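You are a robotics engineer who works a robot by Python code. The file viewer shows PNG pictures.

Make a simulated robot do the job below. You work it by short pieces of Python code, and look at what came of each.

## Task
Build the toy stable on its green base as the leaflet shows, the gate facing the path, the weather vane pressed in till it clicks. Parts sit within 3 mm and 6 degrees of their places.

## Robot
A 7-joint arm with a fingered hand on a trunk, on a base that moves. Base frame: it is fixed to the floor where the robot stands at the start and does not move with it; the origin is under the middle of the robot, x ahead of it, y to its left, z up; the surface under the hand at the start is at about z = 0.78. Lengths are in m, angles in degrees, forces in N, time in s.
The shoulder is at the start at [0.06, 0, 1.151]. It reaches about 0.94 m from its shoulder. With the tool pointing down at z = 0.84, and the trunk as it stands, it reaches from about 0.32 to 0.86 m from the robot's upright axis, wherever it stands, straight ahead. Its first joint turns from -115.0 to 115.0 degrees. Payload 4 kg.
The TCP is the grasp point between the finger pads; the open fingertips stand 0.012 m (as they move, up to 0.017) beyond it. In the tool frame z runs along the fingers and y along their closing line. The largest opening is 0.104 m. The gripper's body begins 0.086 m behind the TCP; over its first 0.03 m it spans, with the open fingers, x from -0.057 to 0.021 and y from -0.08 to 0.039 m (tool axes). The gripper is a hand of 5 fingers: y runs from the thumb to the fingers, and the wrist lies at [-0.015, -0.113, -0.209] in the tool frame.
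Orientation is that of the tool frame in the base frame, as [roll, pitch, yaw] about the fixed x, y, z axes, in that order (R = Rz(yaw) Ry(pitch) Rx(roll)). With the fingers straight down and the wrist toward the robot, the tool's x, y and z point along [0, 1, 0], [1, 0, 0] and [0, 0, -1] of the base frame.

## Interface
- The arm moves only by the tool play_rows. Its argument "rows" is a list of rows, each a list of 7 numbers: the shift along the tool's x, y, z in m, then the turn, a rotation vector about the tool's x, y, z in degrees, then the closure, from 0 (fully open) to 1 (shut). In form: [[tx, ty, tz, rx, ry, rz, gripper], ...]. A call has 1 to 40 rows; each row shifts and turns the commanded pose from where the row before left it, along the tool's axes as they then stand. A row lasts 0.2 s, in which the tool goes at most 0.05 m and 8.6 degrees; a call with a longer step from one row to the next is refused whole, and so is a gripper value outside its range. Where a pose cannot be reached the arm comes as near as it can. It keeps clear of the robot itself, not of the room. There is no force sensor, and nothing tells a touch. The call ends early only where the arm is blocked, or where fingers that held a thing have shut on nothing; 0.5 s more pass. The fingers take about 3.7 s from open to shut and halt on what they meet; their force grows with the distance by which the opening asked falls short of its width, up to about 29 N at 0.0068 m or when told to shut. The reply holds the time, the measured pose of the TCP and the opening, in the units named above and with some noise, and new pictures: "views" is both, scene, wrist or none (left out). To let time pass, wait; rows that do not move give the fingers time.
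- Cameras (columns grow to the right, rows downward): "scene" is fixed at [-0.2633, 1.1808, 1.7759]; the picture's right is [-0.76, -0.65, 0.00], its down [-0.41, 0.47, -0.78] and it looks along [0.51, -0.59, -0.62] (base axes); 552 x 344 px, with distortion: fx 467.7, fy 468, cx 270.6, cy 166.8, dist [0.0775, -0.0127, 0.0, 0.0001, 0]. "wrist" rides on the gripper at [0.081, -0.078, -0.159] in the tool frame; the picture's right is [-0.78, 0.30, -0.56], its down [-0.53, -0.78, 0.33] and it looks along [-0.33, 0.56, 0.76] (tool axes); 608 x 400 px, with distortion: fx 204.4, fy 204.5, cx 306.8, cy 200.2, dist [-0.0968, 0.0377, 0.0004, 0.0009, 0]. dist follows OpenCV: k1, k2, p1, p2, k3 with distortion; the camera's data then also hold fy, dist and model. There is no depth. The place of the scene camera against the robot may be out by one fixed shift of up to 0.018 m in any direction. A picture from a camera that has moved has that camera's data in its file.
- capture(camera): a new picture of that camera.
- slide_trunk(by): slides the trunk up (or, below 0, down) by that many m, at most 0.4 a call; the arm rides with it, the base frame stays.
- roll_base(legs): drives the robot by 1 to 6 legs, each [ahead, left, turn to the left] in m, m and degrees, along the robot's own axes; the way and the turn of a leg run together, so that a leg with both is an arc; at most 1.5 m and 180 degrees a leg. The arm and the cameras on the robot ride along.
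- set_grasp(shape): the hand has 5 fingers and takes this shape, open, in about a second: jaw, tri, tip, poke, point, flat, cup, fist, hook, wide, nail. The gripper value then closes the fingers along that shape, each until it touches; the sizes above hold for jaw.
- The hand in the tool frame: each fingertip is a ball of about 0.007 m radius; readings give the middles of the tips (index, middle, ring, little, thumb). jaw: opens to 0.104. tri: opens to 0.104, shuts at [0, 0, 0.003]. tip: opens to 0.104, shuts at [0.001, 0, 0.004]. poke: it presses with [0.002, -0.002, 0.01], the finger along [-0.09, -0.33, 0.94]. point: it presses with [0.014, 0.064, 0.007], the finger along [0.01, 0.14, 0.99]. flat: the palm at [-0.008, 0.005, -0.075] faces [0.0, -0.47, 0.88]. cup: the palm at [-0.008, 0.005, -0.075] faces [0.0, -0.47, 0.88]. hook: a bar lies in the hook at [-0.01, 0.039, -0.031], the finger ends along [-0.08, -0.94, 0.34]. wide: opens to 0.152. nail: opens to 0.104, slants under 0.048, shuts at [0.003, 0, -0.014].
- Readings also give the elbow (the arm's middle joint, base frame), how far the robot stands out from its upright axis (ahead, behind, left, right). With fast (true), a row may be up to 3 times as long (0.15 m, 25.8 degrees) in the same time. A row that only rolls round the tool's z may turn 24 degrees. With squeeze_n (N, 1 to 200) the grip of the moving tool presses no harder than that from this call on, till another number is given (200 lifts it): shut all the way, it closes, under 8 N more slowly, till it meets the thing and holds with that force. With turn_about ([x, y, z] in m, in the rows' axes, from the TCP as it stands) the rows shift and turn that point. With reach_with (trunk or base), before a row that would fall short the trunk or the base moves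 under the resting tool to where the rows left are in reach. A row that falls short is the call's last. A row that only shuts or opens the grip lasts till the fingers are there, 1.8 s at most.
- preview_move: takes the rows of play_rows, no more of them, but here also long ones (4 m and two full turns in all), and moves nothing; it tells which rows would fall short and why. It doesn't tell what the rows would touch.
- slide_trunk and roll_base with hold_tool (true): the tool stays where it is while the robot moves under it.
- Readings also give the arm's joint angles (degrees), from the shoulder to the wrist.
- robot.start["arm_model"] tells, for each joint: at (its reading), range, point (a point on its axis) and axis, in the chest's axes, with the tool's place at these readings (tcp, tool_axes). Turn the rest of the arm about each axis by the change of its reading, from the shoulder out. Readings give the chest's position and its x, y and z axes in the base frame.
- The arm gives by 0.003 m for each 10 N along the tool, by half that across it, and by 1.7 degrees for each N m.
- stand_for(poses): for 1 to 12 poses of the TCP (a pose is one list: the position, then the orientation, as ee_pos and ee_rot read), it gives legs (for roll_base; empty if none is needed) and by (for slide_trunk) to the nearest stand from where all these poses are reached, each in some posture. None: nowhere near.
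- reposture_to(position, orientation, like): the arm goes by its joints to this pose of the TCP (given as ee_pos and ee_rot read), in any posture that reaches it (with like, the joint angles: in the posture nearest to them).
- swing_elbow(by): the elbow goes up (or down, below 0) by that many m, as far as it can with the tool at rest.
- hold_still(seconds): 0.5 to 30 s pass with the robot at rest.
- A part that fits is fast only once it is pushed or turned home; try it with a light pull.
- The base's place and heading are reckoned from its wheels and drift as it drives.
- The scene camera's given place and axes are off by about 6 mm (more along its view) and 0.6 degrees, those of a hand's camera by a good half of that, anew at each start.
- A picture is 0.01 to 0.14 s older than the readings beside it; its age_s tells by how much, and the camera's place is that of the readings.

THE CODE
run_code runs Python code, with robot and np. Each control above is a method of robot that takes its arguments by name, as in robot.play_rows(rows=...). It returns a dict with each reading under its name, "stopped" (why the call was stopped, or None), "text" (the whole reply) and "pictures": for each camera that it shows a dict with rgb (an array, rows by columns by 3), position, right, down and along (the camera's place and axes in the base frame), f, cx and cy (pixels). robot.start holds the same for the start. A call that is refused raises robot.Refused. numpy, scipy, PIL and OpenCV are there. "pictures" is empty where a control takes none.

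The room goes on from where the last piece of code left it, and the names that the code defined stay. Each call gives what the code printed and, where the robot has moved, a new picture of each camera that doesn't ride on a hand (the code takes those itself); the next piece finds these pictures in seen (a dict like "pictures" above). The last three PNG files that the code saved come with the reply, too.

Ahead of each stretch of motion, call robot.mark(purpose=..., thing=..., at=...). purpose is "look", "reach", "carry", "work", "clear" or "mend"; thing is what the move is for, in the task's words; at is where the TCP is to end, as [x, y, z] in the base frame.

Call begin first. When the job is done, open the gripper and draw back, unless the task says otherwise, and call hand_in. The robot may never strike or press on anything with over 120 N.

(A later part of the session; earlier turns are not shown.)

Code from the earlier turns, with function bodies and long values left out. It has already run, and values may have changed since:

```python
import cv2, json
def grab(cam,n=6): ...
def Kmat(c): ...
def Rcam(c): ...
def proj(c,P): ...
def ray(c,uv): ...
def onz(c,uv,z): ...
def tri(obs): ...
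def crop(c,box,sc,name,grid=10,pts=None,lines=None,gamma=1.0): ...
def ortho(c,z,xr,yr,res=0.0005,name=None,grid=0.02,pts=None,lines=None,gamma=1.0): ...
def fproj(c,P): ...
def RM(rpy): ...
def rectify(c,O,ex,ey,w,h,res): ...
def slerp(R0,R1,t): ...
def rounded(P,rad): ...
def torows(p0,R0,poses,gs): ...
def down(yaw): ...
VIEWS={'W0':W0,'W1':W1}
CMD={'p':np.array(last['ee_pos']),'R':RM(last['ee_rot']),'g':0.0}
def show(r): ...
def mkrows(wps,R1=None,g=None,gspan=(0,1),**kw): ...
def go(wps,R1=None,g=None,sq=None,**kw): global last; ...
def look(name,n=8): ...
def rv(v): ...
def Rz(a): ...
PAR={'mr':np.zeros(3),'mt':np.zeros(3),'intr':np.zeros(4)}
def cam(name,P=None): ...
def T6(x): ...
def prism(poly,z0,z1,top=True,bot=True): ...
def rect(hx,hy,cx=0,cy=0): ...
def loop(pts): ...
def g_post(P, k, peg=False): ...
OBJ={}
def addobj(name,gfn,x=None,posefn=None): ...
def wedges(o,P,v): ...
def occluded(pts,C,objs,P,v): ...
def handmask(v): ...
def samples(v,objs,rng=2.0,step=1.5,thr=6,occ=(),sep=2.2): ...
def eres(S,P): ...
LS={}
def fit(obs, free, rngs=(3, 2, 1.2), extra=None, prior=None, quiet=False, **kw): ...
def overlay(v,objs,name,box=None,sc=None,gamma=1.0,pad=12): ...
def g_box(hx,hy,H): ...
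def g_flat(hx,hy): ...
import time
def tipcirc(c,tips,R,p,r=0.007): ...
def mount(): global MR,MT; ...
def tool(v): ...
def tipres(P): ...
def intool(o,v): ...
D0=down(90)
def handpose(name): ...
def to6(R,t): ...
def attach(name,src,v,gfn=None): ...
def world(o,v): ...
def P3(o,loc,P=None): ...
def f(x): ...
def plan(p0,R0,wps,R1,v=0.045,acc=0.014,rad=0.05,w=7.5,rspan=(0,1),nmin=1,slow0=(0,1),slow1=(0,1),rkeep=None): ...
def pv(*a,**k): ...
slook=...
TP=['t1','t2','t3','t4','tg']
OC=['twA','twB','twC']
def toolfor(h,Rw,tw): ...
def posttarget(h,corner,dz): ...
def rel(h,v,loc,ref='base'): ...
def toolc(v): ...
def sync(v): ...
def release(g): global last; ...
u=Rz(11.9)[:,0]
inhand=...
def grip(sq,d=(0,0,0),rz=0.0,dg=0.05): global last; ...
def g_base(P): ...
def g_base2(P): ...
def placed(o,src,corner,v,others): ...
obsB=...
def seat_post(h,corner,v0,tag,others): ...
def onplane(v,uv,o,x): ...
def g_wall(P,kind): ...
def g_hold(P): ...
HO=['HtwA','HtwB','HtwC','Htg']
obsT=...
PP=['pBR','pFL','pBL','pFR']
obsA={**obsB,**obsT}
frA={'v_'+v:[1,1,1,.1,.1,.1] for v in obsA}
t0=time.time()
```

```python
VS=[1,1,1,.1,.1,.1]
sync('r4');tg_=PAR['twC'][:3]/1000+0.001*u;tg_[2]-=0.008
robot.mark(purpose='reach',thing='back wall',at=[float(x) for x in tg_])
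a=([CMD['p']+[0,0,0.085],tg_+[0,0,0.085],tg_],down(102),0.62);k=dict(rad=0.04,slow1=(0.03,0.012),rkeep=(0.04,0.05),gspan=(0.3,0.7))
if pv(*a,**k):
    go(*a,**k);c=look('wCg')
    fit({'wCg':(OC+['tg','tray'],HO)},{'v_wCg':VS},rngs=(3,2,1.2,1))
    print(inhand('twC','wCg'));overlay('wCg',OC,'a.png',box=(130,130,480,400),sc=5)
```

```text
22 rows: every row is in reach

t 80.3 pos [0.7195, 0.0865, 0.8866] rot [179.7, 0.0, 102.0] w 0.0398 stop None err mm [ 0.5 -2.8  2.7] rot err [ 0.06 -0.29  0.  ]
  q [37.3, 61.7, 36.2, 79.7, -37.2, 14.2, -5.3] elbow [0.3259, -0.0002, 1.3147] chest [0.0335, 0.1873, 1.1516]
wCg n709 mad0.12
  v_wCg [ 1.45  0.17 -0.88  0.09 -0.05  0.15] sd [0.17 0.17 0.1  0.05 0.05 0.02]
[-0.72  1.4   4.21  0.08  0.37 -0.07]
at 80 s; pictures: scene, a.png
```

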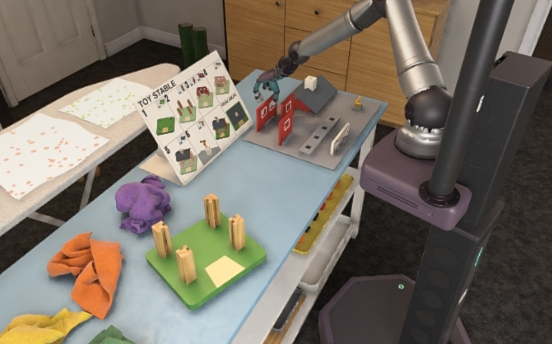

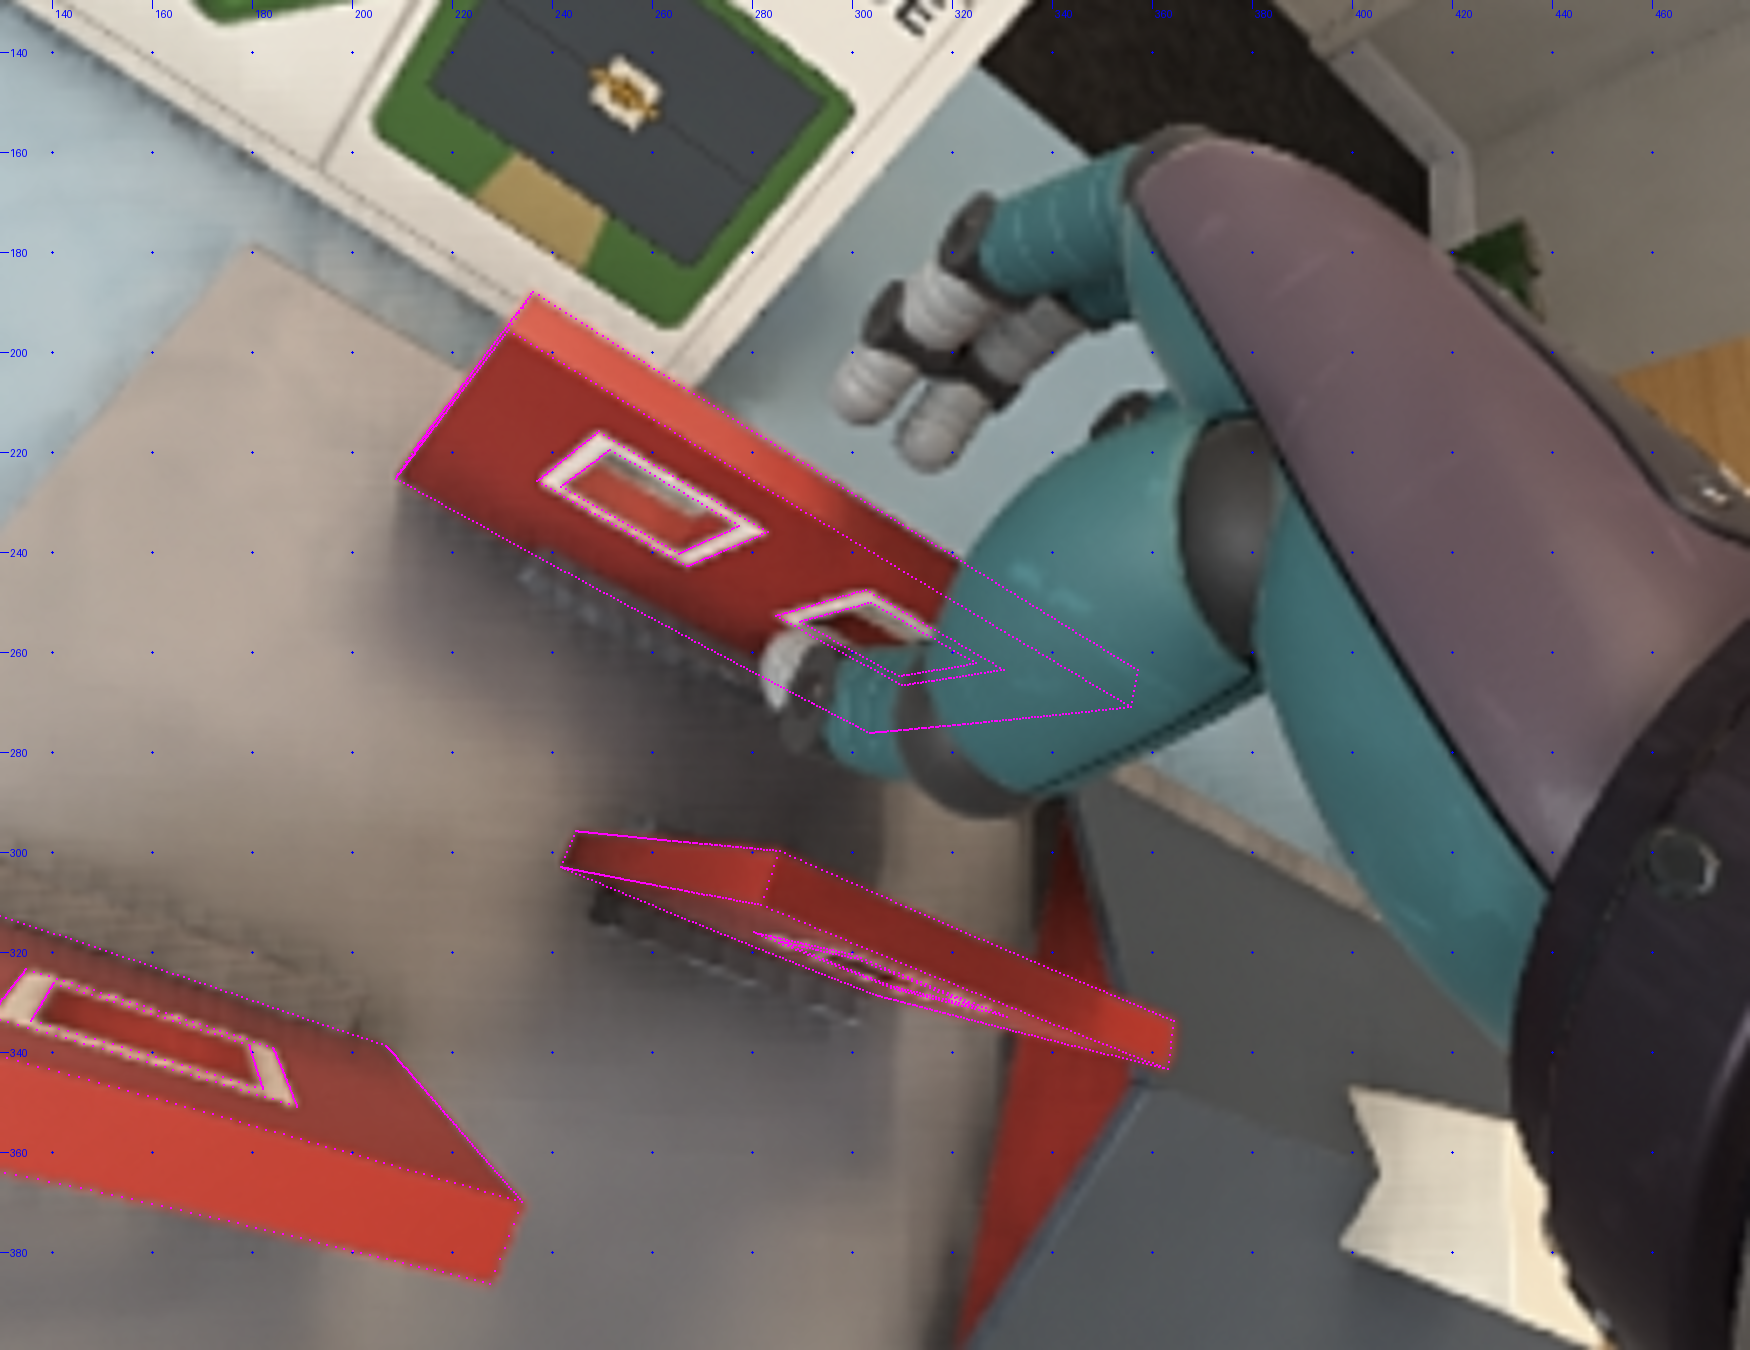

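```python
sync('wCg');r=grip(14,(0.0014,0.0003,0.0045))
c=look('wCc');attach('hC','twC','wCc')
fit({'wCc':(['hC','twA','twB','tray'],HO)},{'v_wCc':VS,'hC':[3,3,1,3,3,3]},rngs=(3,2.5,1.5,1))
print(world('hC','wCc').round(2),PAR['twC'].round(2))
overlay('wCc',['hC'],'a.png',pad=20,sc=8)
```

```text
t 83.5 pos [0.7184, 0.0882, 0.8817] rot [179.6, 0.1, 101.9] w 0.0 stop None err mm [-0.7 -1.1 -1.5] rot err [-0.   -0.03 -0.15]
  q [36.8, 62.1, 35.6, 79.6, -37.3, 13.5, -5.1] elbow [0.3294, 0.0002, 1.3141] chest [0.0334, 0.1873, 1.1516]
  tips [[0.0094, 0.0016, 0.0031], [-0.0067, 0.0021, 0.0041], [0.0013, -0.0157, 0.0036]]
wCc n630 mad0.12
  v_wCc [ 0.42  0.56 -0.8   0.07  0.01  0.1 ] sd [0.16 0.16 0.14 0.05 0.05 0.02]
  hC [ 0.77 -2.41  8.68  1.39  0.66  0.3 ] sd [0.57 0.82 0.94 1.72 0.29 0.9 ]
[720.22  87.25 890.78   1.18   0.55  12.36] [718.    89.13 891.88  -0.01  -0.    11.98]
at 84 s; pictures: scene, a.png
```

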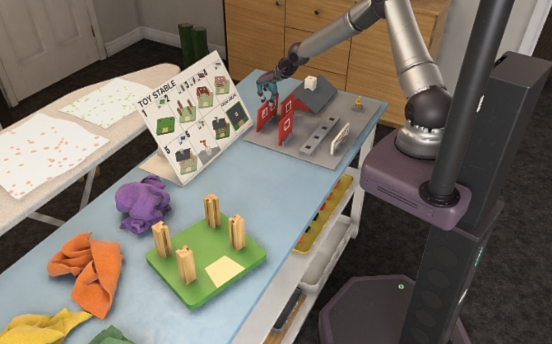

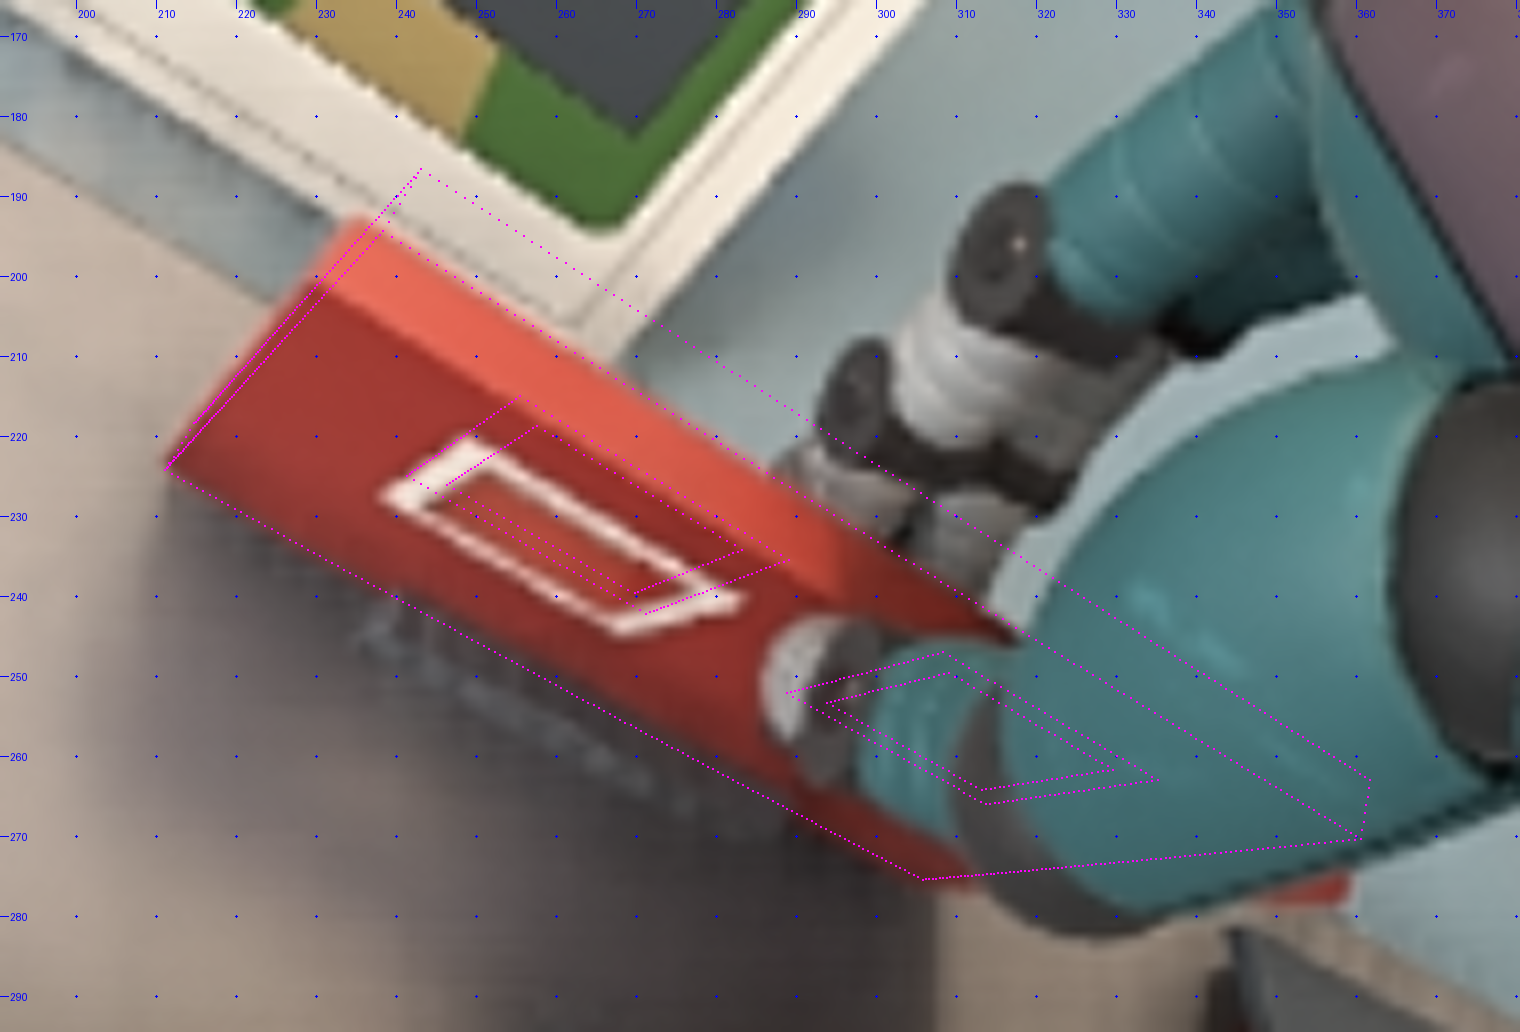

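```python
attach('hC','twC','wCc');PAR['hC'][0]=-7;PAR['hC'][4]=-4
fit({'wCc':(['hC','twA','twB','tray'],HO)},{'v_wCc':VS,'hC':[3,3,1,3,3,3]},rngs=(3,2.5,1.5,1))
print(world('hC','wCc').round(2),PAR['twC'].round(2))
overlay('wCc',['hC'],'a.png',pad=20,sc=8)
```

```text
wCc n662 mad0.11
  v_wCc [ 0.42  0.57 -0.79  0.07  0.01  0.1 ] sd [0.16 0.16 0.14 0.05 0.05 0.02]
  hC [-7.64  0.46  8.84  0.02 -3.95 -0.6 ] sd [0.4  0.52 0.82 1.1  0.2  0.48]
[711.4   88.3  890.9    0.8   -4.25  11.47] [718.    89.13 891.88  -0.01  -0.    11.98]
at 84 s; pictures: a.png
```

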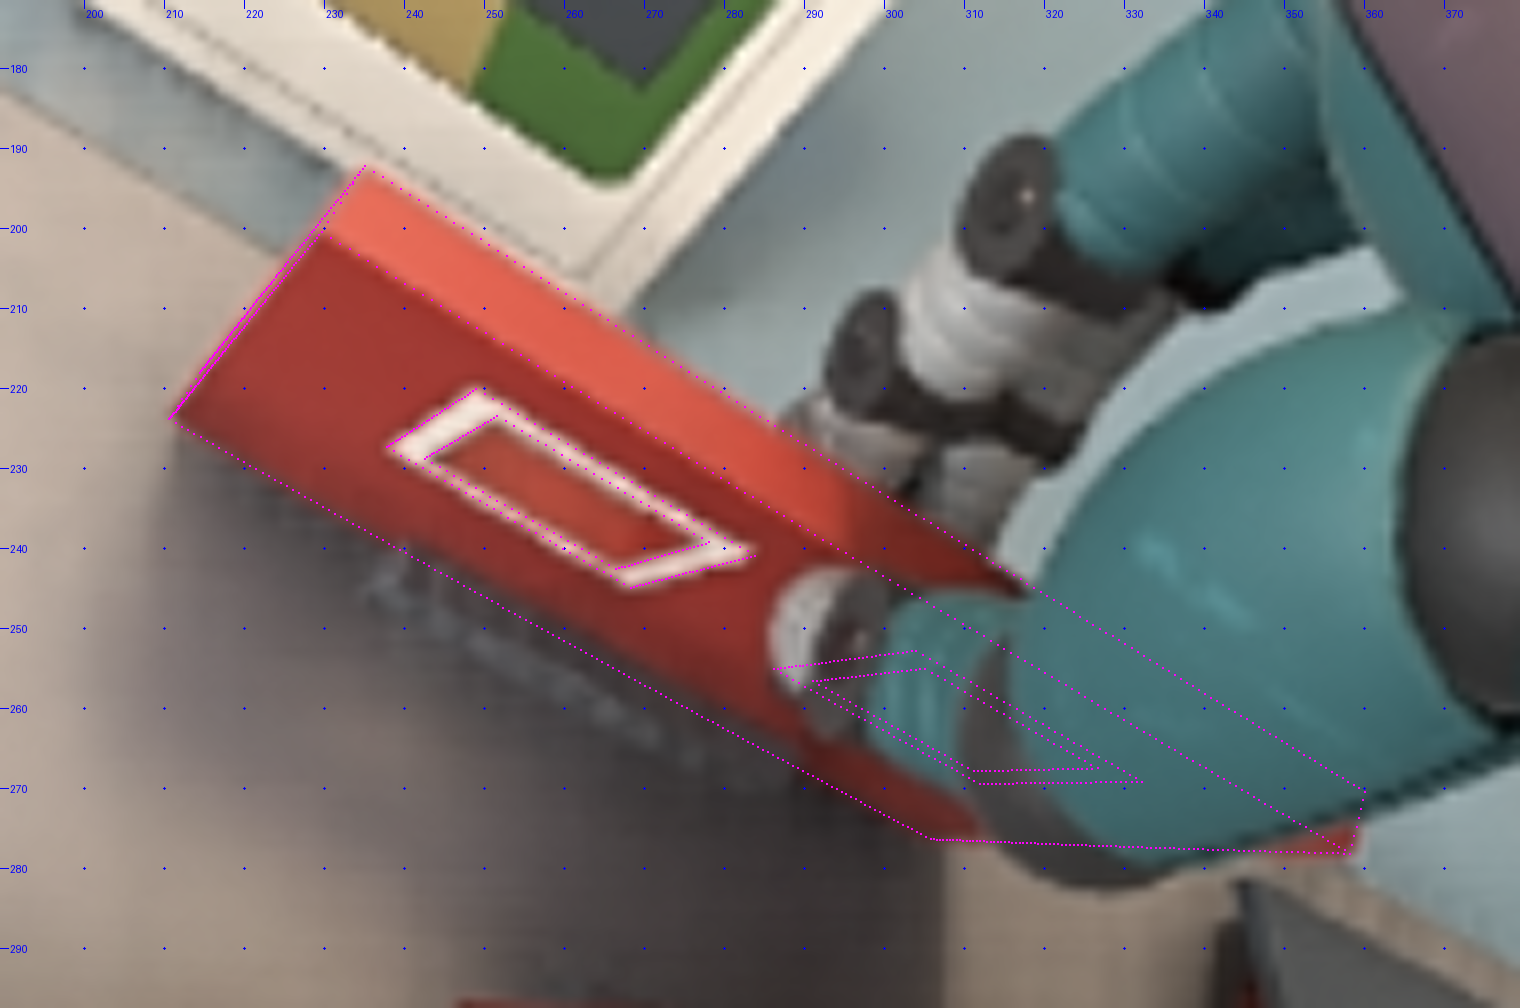

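```python
PAR['side'][2]=99.5
def groove(o,d):   # middle of the groove's floor at the post's top; d: direction in the base's axes
    return P3(o,(d[0]*8.5,d[1]*8.5,0))
def slot(name):
    a,b={'back':(groove('pBR',(0,1)),groove('pBL',(0,-1))),'front':(groove('pFR',(0,1)),groove('pFL',(0,-1))),
         'right':(groove('pBR',(-1,0)),groove('pFR',(1,0))),'left':(groove('pBL',(-1,0)),groove('pFL',(1,0)))}[name]
    d=b-a;m=(a+b)*500;m[2]=PAR['base'][2]+99.9
    PAR['slot_'+name]=np.r_[m,0,0,np.degrees(np.arctan2(d[1],d[0]))-90];return np.linalg.norm(d)*1000
for n_ in('back','front','right','left'):print(n_,slot(n_),PAR['slot_'+n_])
def walltarget(h,sl,dz,H,dx=0,dy=0):
    return toolfor(h,Rz(PAR['slot_'+sl][5]),P3('slot_'+sl,(dx,dy,H+dz)))
def wallerr(h,v,sl,L,H):
    a=rel(h,v,(0,L/2,-H),'slot_'+sl);b=rel(h,v,(0,-L/2,-H),'slot_'+sl)
    print('  ends across: %.2f %.2f  along %.2f  heights %.1f %.1f  tilt'%(a[0],b[0],(a[1]+b[1])/2,a[2],b[2]),a[3:]);return a,b
sync('wCc');R,p=walltarget('hC','back',10,99.5);print(p)
robot.mark(purpose='carry',thing='back wall into the grooves of the back posts',at=[float(x) for x in p-[0,0,0.11]])
a=([CMD['p']+0.003*u+[0,0,0.004],CMD['p']+0.003*u+[0,0,0.10],[0.56,0.48,1.045],[p[0],p[1],1.045],p],R);k=dict(rad=[0.002,0.06,0.1,0.025],slow0=(0.02,0.01),slow1=(0.015,0.01),rkeep=(0.04,0.04),v=0.04,acc=0.012)
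if pv(*a,**k):
    r=go(*a,**k);print(r['fingertips']);c=look('wC1');slook('SwC1','wC1')
    fit({'wC1':(['base','hC']+PP,())},{'v_wC1':VS,'hC':[2,2,.7,2,3,3]},rngs=(3,2,1.5,1))
    wallerr('hC','wC1','back',141.7,99.5)
    overlay('wC1',['hC','base']+PP,'a.png',box=(140,160,420,400),sc=6);overlay('SwC1',['hC','base']+PP,'b.png')
```

```text
back 142.62882907907616 [482.9247 674.5269 907.9633   0.       0.      -6.9277]
front 143.33822355492046 [373.8668 687.4729 907.9633   0.       0.      -6.7156]
right 92.60353558328194 [418.887  601.554  907.9633   0.       0.      83.4659]
left 93.02869120112945 [437.6825 760.4141 907.9633   0.       0.      82.7585]
[0.4898 0.6733 1.0081]
24 rows: every row is in reach

t 89.0 pos [0.4917, 0.6731, 1.0079] rot [-175.9, 0.1, 83.4] w 0.0 stop None err mm [ 1.9 -0.2 -0.2] rot err [-0.06  0.15 -0.27]
  q [-53.5, 47.1, 7.7, 70.7, -44.7, 55.4, 88.7] elbow [0.2312, 0.3946, 1.3937] chest [0.0326, 0.1903, 1.1531]
[[0.0098, 0.0015, 0.0043], [-0.0073, 0.0021, 0.0038], [-0.0249, -0.0035, -0.065], [-0.0372, -0.0057, -0.0701], [0.0011, -0.0156, 0.0023]]
wC1 n715 mad0.11
  v_wC1 [ 0.77 -0.63  0.49 -0.06  0.21 -0.07] sd [0.24 0.25 0.2  0.04 0.04 0.03]
  hC [-7.11  0.22  9.01  0.71 -1.28 -1.4 ] sd [0.35 0.43 0.61 0.91 0.15 0.38]
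  ends across: -2.04 -4.81  along 2.05  heights 9.4 8.1  tilt [ 0.56  3.03 -1.11]
at 89 s; pictures: scene, a.png, b.png
```

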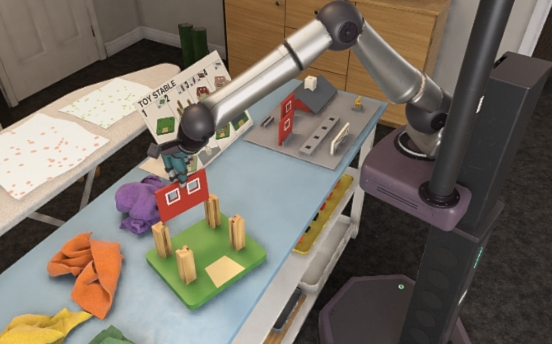

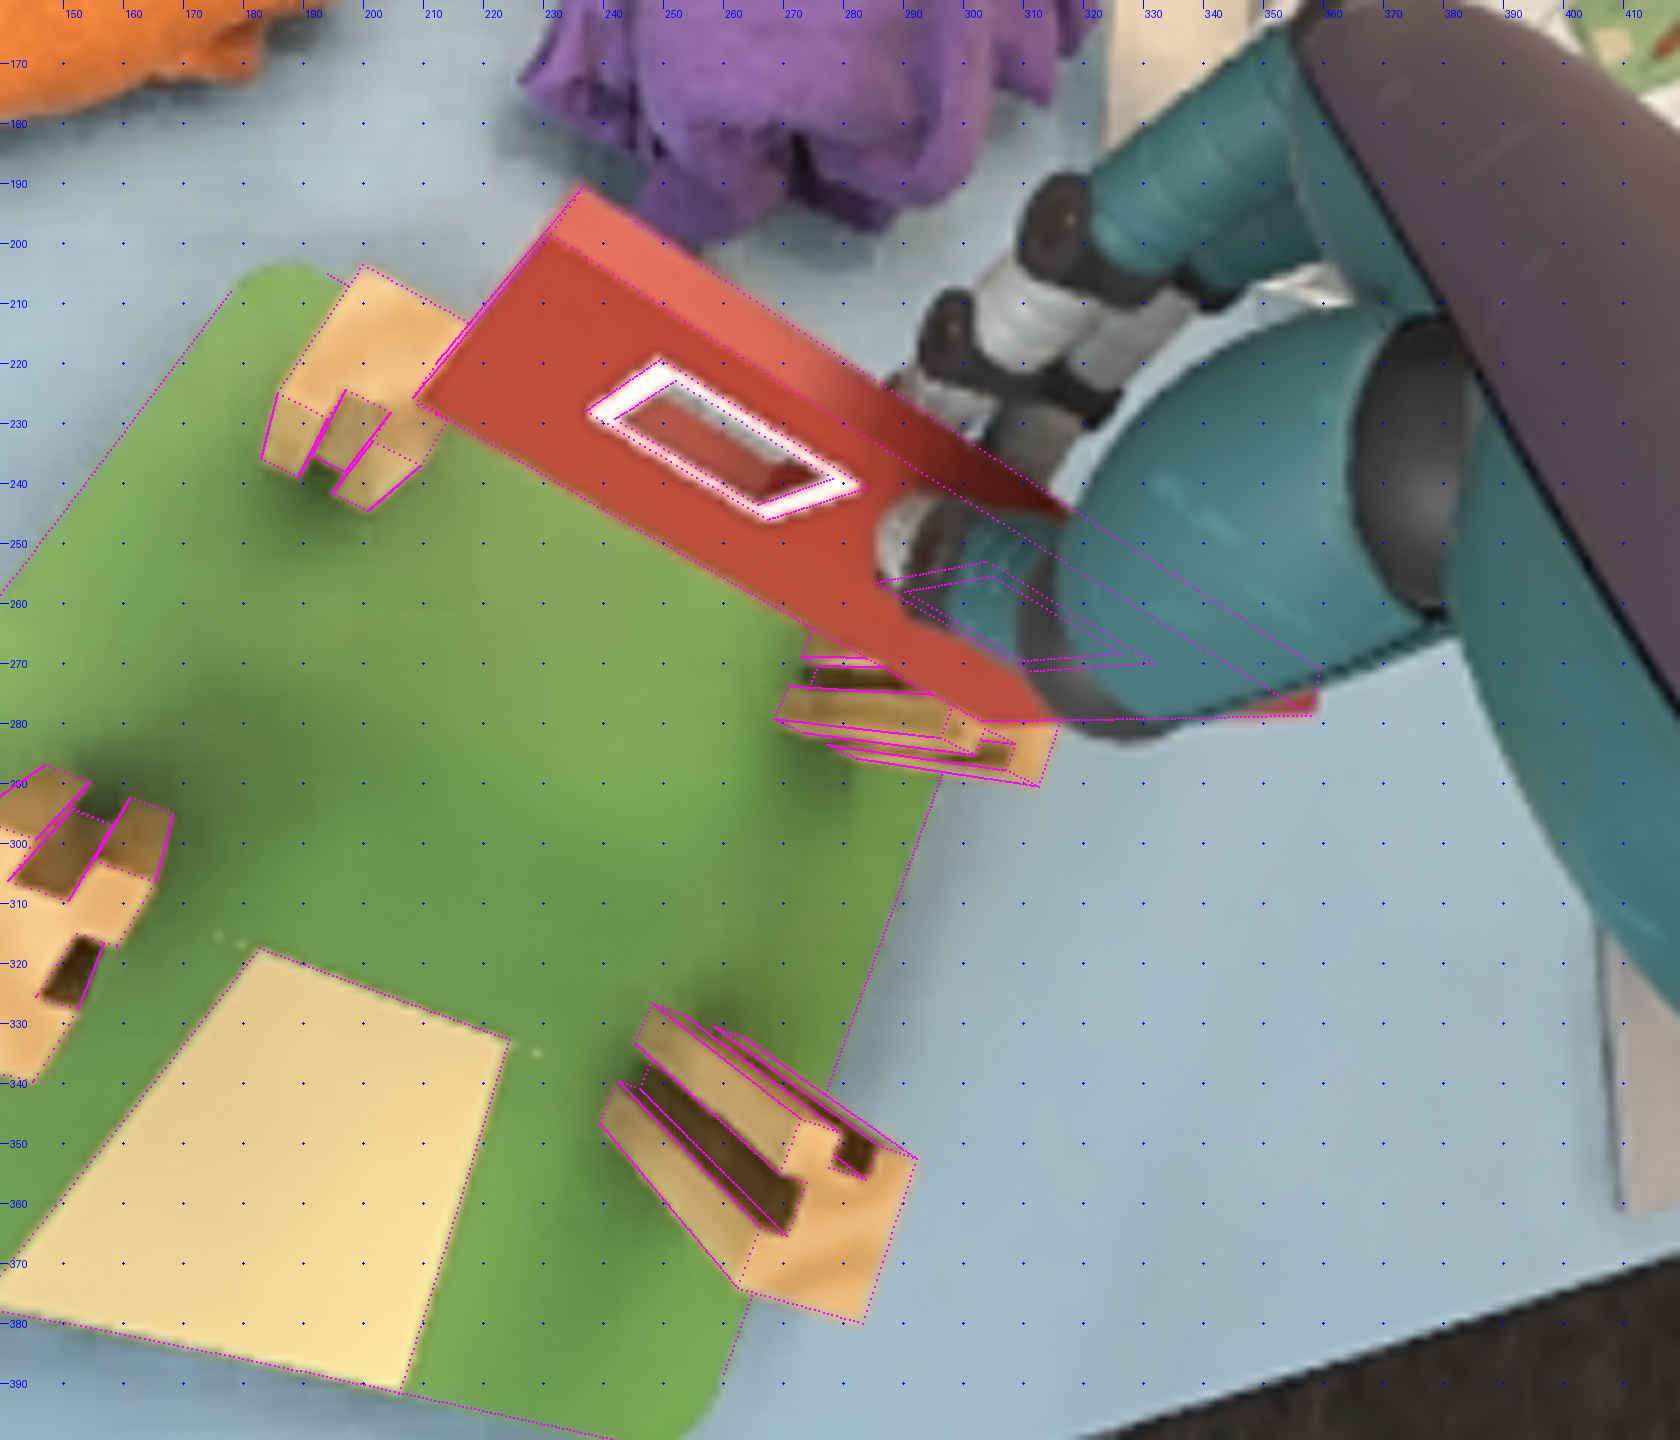

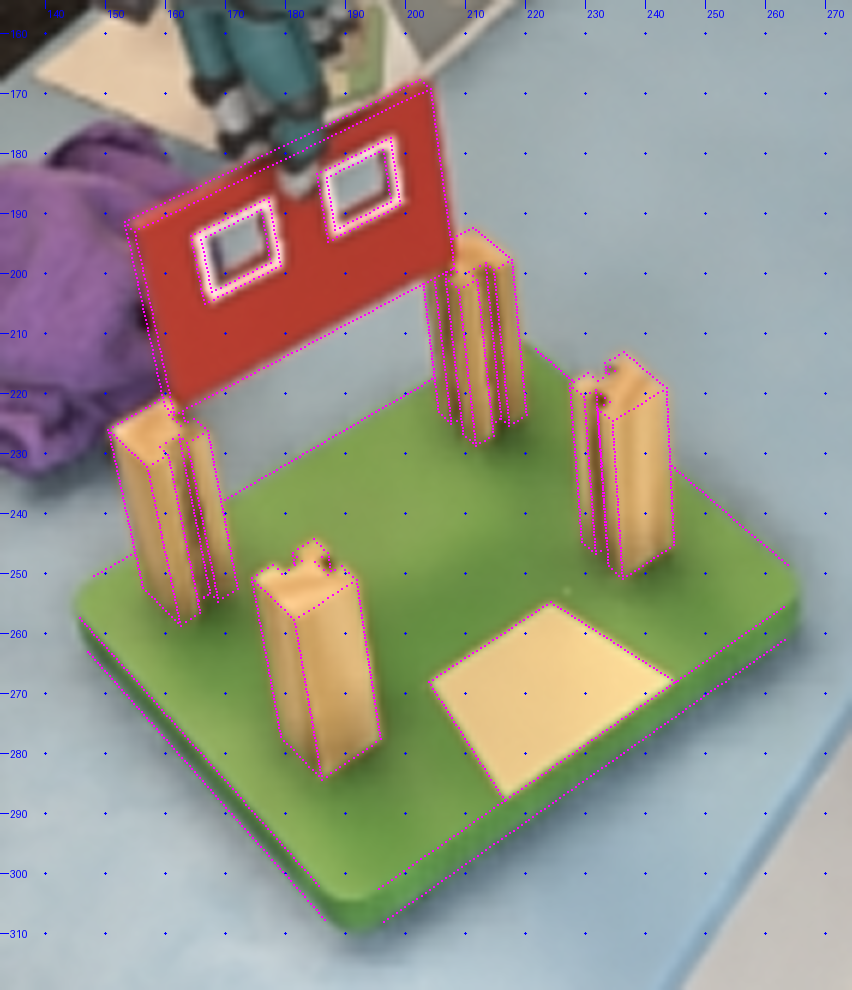

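```python
def handpose(name):
    def f(P,v):
        if v.startswith('S'):v=VIEWS[v]['with']
        c=cam(v,P);c0=cam(v,{k:P[k] for k in('mr','mt','intr')})
        R,p=tool(v);dR=Rcam(c).T@Rcam(c0);p=c['position']+dR@(p-c0['position']);R=dR@R
        Ro,t=T6(P[name]);return R@D0.T@Ro,p+R@D0.T@t
    return f
OBJ['hC']=(OBJ['hC'][0],handpose('hC'))
def dep(k,v):
    if not k.startswith('v_'):return True
    if v.startswith('S'):return k=='v_S' or k=='v_'+VIEWS[v].get('with','')
    return k=='v_'+v
def fit(obs,free,rngs=(3,2,1.2),extra=None,prior=None,quiet=False,**kw):
    for k in free:
        if k not in PAR:PAR[k]=np.zeros(6)
    idx=[(k,i,s) for k,sg in free.items() for i,s in enumerate(sg) if s>0]
    mean=np.array([(prior[k][i] if prior and k in prior else 0 if (k.startswith('v_') or k in('mr','mt','intr')) else PAR[k][i]) for k,i,s in idx]);sig=np.array([s for _,_,s in idx])
    def unpack(x):
        P=dict(PAR)
        for k in free:P[k]=PAR[k].copy()
        for (k,i,_),val in zip(idx,x):P[k][i]=val
        return P
    for rng in rngs:
        SS=[S for S in (samples(v,o[0],min(rng,1.3) if v.startswith('S') else rng,occ=o[1],**kw) for v,o in obs.items()) if S is not None and len(S['O'])]
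        x=np.array([PAR[k][i] for k,i,_ in idx])
        for it in range(3):
            P=unpack(x);r0=[eres(S,P) for S in SS];W=[S['w']/0.6/np.sqrt(1+(r/(0.35*rng))**2) for S,r in zip(SS,r0)]
            e0=extra(P) if extra else np.zeros(0)
            J=[]
            for j,(k,i,_) in enumerate(idx):
                x2=x.copy();x2[j]+=1e-3;P2=unpack(x2)
                col=[((eres(S,P2)-r)*w if dep(k,S['v']) else 0*r) for S,r,w in zip(SS,r0,W)]
                J.append(np.concatenate(col+[(extra(P2)-e0) if extra else e0])/1e-3)
            J=np.vstack([np.array(J).T,np.diag(1/sig)]);r=np.concatenate([a*w for a,w in zip(r0,W)]+[e0,(x-mean)/sig])
            x=x-np.linalg.lstsq(J,r,rcond=None)[0]
        PAR.update(unpack(x))
    sd=np.sqrt(np.diag(np.linalg.inv(J.T@J)))
    for S in SS:LS[S['v']]=S
    if not quiet:
        print(' | '.join('%s n%d mad%.2f'%(S['v'],len(S['O']),np.median(np.abs(eres(S,PAR)))) for S in SS))
        for k in free:print(' ',k,PAR[k].round(2),'sd',np.array([s for (kk,_,_),s in zip(idx,sd) if kk==k]).round(2))
THIN=np.zeros((400,608),np.uint8)
cv2.fillPoly(THIN,[np.array([(284,224),(292,220),(294,210),(308,204),(311,191),(322,187),(355,160),(368,153),(395,163),(440,192),(490,235),(540,230),(607,245),(607,399),(435,399),(430,338),(395,305),(380,267),(342,279),(330,284),(320,283),(311,275),(297,265),(288,261),(285,250),(288,243),(297,241),(316,245),(290,228)],np.int32)],1)
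THIN=cv2.dilate(THIN,np.ones((3,3),np.uint8));VIEWS['wC1']['mask']=THIN
def smask(v):
    w=VIEWS[v]['with'];R,p=toolc(w);c=cam(v);m=np.zeros((344,552),np.uint8);tp=VIEWS[w]['tips']
    def seg(a,b,th):
        uv=fproj(c,[R@np.array(a)+p,R@np.array(b)+p]).round().astype(int);cv2.line(m,tuple(map(int,uv[0])),tuple(map(int,uv[1])),1,th)
    seg(tp[4],(0,-.045,-.05),12);seg((0,-.045,-.05),(0,-.04,-.11),20);seg(tp[0],(0.01,.04,-.05),9);seg(tp[1],(-0.01,.04,-.05),9)
    seg((-.015,0,-.09),(-.015,-.113,-.209),42);seg((0,-.06,-.15),(.09,-.078,-.159),26)
    VIEWS[v]['mask']=m
def edgeres(v):
    S=LS[v];r=eres(S,PAR)
    for oi,o in enumerate(S['objs']):
        print(v,o,[(int(e),int(((S['O']==oi)&(S['EI']==e)).sum()),round(float(np.median(r[(S['O']==oi)&(S['EI']==e)])),2)) for e in np.unique(S['EI'][S['O']==oi])])
smask('SwC1')
o2={'wC1':(['base','hC']+PP,()),'SwC1':(['base','hC']+PP,()),'r4':obsA['r4'],'r3':obsA['r3'],'c4b':obsA['c4b'],'r1':obsA['r1']}
f2={'v_wC1':[1,1,1,.2,.2,.2],'v_r4':VS,'v_r3':VS,'v_c4b':VS,'v_r1':VS,'v_S':[15,15,15,.7,.7,.7],'hC':[2,2,.7,2,3,3],'side':[0,0,2],'back':[0,1,0]}
for o in PP:f2[o]=[1,1,.3,.02,.02,1]
fit(o2,f2,rngs=(2,1.5,1,1))
for n_ in('back','front','right','left'):print(n_,slot(n_),PAR['slot_'+n_])
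wallerr('hC','wC1','back',141.7,PAR['side'][2]);edgeres('wC1');edgeres('SwC1')
```

```text
wC1 n751 mad0.10 | SwC1 n514 mad0.10 | r4 n1332 mad0.19 | r3 n749 mad0.20 | c4b n938 mad0.20 | r1 n622 mad0.10
  v_wC1 [ 0.61 -0.68  0.5  -0.06  0.19 -0.1 ] sd [0.34 0.31 0.21 0.05 0.06 0.04]
  v_r4 [-0.91 -0.15  0.83  0.08  0.04 -0.04] sd [0.16 0.16 0.13 0.04 0.04 0.03]
  v_r3 [ 0.17  0.7  -0.45  0.01 -0.02  0.1 ] sd [0.21 0.16 0.19 0.04 0.05 0.04]
  v_c4b [-1.04 -0.55  0.58  0.06 -0.05 -0.02] sd [0.21 0.21 0.16 0.04 0.05 0.03]
  v_r1 [ 0.14  0.75 -0.76  0.04  0.02  0.01] sd [0.27 0.27 0.1  0.06 0.06 0.03]
  v_S [-6.84 16.61 -4.24  0.18  0.28  0.31] sd [2.67 2.96 2.51 0.14 0.14 0.1 ]
  hC [-7.03  0.65  9.21  0.14 -0.79 -1.5 ] sd [0.25 0.27 0.49 0.41 0.17 0.18]
  side [ 8.08 91.7  96.9 ] sd [0.7]
  back [  8.   141.91  98.  ] sd [0.81]
  pBR [473.3  595.25 908.07  -0.     0.07  -6.89] sd [0.12 0.13 0.17 0.02 0.02 0.25]
  pFL [382.96 767.04 907.8   -0.06   0.06  -5.62] sd [0.09 0.07 0.12 0.02 0.02 0.1 ]
  pBL [492.22 753.76 907.83   0.01  -0.05  -5.14] sd [0.12 0.08 0.12 0.02 0.02 0.17]
  pFR [364.23 608.03 907.97  -0.     0.    -7.55] sd [0.12 0.13 0.21 0.02 0.02 0.39]
back 142.64532329249974 [482.8877 674.4902 907.9633   0.       0.      -6.8983]
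front 143.10981617181815 [373.7386 687.5146 907.9633   0.       0.      -6.7317]
right 92.81597569920648 [418.7615 601.5871 907.9633   0.       0.      83.4146]
left 93.06721075776512 [437.5842 760.3631 907.9633   0.       0.      82.7915]
  ends across: -2.58 -5.62  along 1.46  heights 11.5 11.7  tilt [-0.    3.5  -1.23]
wC1 base [(16, 1, 0.39), (17, 100, 0.1), (18, 77, -0.1), (19, 43, -0.01), (24, 27, 0.3), (25, 49, 0.1), (26, 38, 0.1)]
wC1 hC [(3, 40, -0.09), (4, 49, -0.01), (6, 1, -0.4), (8, 8, 0.08), (9, 32, -0.0), (28, 3, 0.1), (29, 8, 0.15), (30, 1, 0.11), (31, 7, 0.0), (33, 6, -0.3), (35, 4, -0.3)]
wC1 pBR [(1, 1, 0.7), (12, 1, -0.69), (13, 1, 0.11), (14, 10, -0.06), (24, 1, -0.29), (30, 4, 0.04)]
wC1 pFL [(0, 7, -0.1), (3, 2, 0.0), (5, 4, 0.15), (6, 6, -0.15), (9, 1, 0.1), (12, 6, -0.15), (15, 5, 0.0), (16, 3, -0.01), (17, 4, 0.25), (21, 4, -0.1), (27, 4, -0.05), (28, 3, -0.11), (30, 27, -0.1), (32, 8, 0.1), (33, 22, -0.1)]
wC1 pBL [(0, 4, -0.16), (1, 2, -0.3), (2, 5, -0.01), (6, 3, -0.0), (12, 3, 0.3), (13, 2, -0.15), (15, 3, 0.19), (17, 5, -0.01), (30, 10, -0.0), (33, 13, 0.0)]
wC1 pFR [(3, 1, 0.11), (15, 4, -0.34), (16, 2, 0.11), (18, 1, 0.41), (20, 16, 0.07), (21, 3, 0.1), (22, 1, -0.6), (26, 1, -0.09), (27, 4, -0.21), (28, 2, 0.14), (30, 10, -0.11), (32, 21, -0.09), (33, 17, 0.0)]
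SwC1 base [(16, 27, 0.11), (17, 39, 0.2), (18, 46, 0.2), (19, 18, -0.05), (21, 39, -0.1), (22, 53, -0.1), (24, 14, 0.0), (25, 13, 0.0), (26, 14, 0.0)]
SwC1 hC [(3, 8, -0.05), (4, 27, 0.1), (8, 14, 0.0), (9, 9, -0.0)]
SwC1 pBR [(17, 1, 0.3), (20, 1, -0.0), (30, 3, 0.1), (32, 16, -0.1)]
SwC1 pFL [(2, 15, -0.0), (14, 2, -0.4), (15, 1, 0.09), (21, 1, 0.09), (27, 1, -0.01), (30, 3, 0.0), (31, 3, 0.1), (32, 14, -0.1), (33, 5, -0.19), (34, 5, -0.1), (35, 14, 0.0)]
SwC1 pBL [(2, 13, 0.1), (5, 13, -0.0), (6, 1, 0.0), (17, 12, -0.0), (30, 4, -0.1), (33, 2, -0.05), (34, 2, 0.7), (35, 11, 0.0)]
SwC1 pFR [(17, 16, -0.2), (23, 1, 0.6), (30, 3, 0.21), (31, 4, 0.05), (32, 11, 0.51), (33, 4, 0.05), (35, 11, 0.1)]
at 89 s; pictures: none, as the robot has not moved
```

```python
HW=97.5;PAR['side'][2]=HW;PAR['back'][1]=141.7
WALLS=[]
def wmeas(h,v,sl,L,H,sz=.4,new=True,pic=True):
    if new:
        look(v);slook('S'+v,v);VIEWS[v]['mask']=THIN
        fit({v:(['base',h]+PP+WALLS,())},{'v_'+v:[1,1,1,.2,.2,.2],h:[1,1,sz,1,2,2]},rngs=(3,2),quiet=True);smask('S'+v)
    fit({v:(['base',h]+PP+WALLS,()),'S'+v:(['base',h]+PP+WALLS,())},{'v_'+v:[1,1,1,.2,.2,.2],h:[1,1,sz,1,2,2]},rngs=(1.5,1,1),quiet=True)
    print(' ',h,PAR[h].round(2),'v',PAR['v_'+v].round(2),'tool err',((toolc(v)[1]-CMD['p'])*1000).round(2),' '.join('%s n%d mad%.2f'%(k,len(LS[k]['O']),np.median(np.abs(eres(LS[k],PAR)))) for k in(v,'S'+v)))
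    if pic:overlay(v,[h,'base']+PP+WALLS,'a.png',box=(170,175,370,310),sc=8)
    return wallerr(h,v,sl,L,H)
wmeas('hC','wC1','back',141.7,HW,new=False,pic=False)
sync('wC1');R,p=walltarget('hC','back',3,HW)
go([p],R,v=0.004,acc=0.003,w=1.5)
wmeas('hC','wC2','back',141.7,HW)
```

```text
hC [-7.11  0.71  9.4   0.01 -0.91 -1.55] v [ 0.6  -0.7   0.54 -0.05  0.19 -0.1 ] tool err [ 1.21  1.03 -1.49] wC1 n752 mad0.10 SwC1 n515 mad0.10
  ends across: -2.44 -5.59  along 1.30  heights 11.0 11.5  tilt [-0.13  3.38 -1.28]
t 90.1 pos [0.4898, 0.6736, 0.9982] rot [-179.3, 0.0, 84.8] w 0.0 stop None err mm [ 0.   0.5 -0.8] rot err [-0.01 -0.21  0.15]
  q [-55.9, 46.9, 5.2, 73.6, -48.5, 52.5, 92.5] elbow [0.2241, 0.3982, 1.3941] chest [0.0326, 0.1903, 1.1531]
  hC [-7.09  0.73  9.5   0.08 -0.79 -1.55] v [-0.03 -0.39 -0.23 -0.08 -0.03 -0.08] tool err [-0.04  0.34 -0.12] wC2 n787 mad0.10 SwC2 n518 mad0.10
  ends across: -0.04 0.20  along 0.27  heights 2.9 3.0  tilt [-0.05 -0.1   0.09]
at 90 s; pictures: scene, a.png
```

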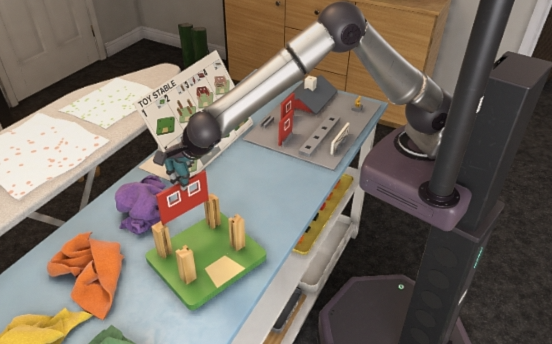

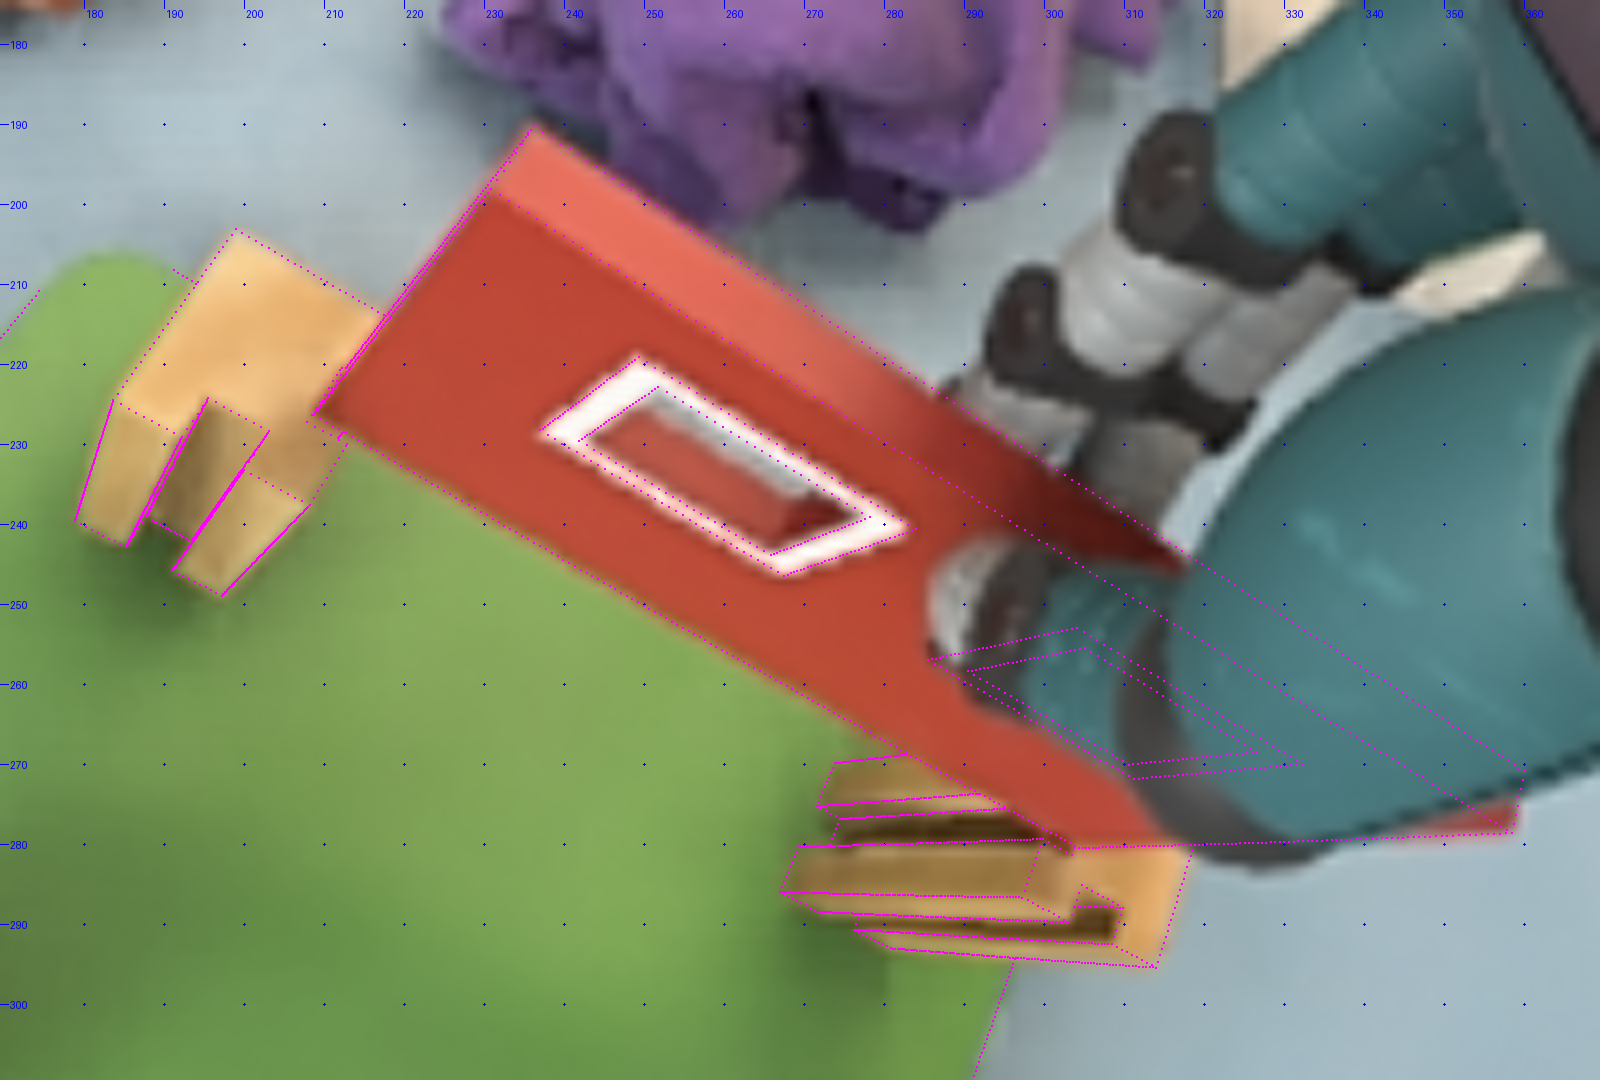

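```python
sync('wC2');R,p=walltarget('hC','back',-4,HW)
go([p],R,v=0.003,acc=0.002)
wmeas('hC','wC3','back',141.7,HW,sz=2)
```

```text
t 91.1 pos [0.4912, 0.6729, 0.9928] rot [-179.4, 0.0, 84.9] w 0.0 stop None err mm [ 1.5 -0.2  0.9] rot err [ 0.06 -0.2   0.25]
  q [-56.1, 47.4, 4.9, 73.8, -48.7, 51.9, 93.1] elbow [0.2225, 0.4017, 1.3896] chest [0.0326, 0.1903, 1.1531]
  hC [-7.26  0.8   9.7  -0.13 -0.83 -1.63] v [-1.58 -0.37 -0.36 -0.05 -0.03 -0.11] tool err [0.09 0.66 0.85] wC3 n788 mad0.10 SwC3 n520 mad0.10
  ends across: 0.14 0.30  along 0.31  heights -3.3 -2.7  tilt [-0.24 -0.25  0.07]
at 91 s; pictures: scene, a.png
```

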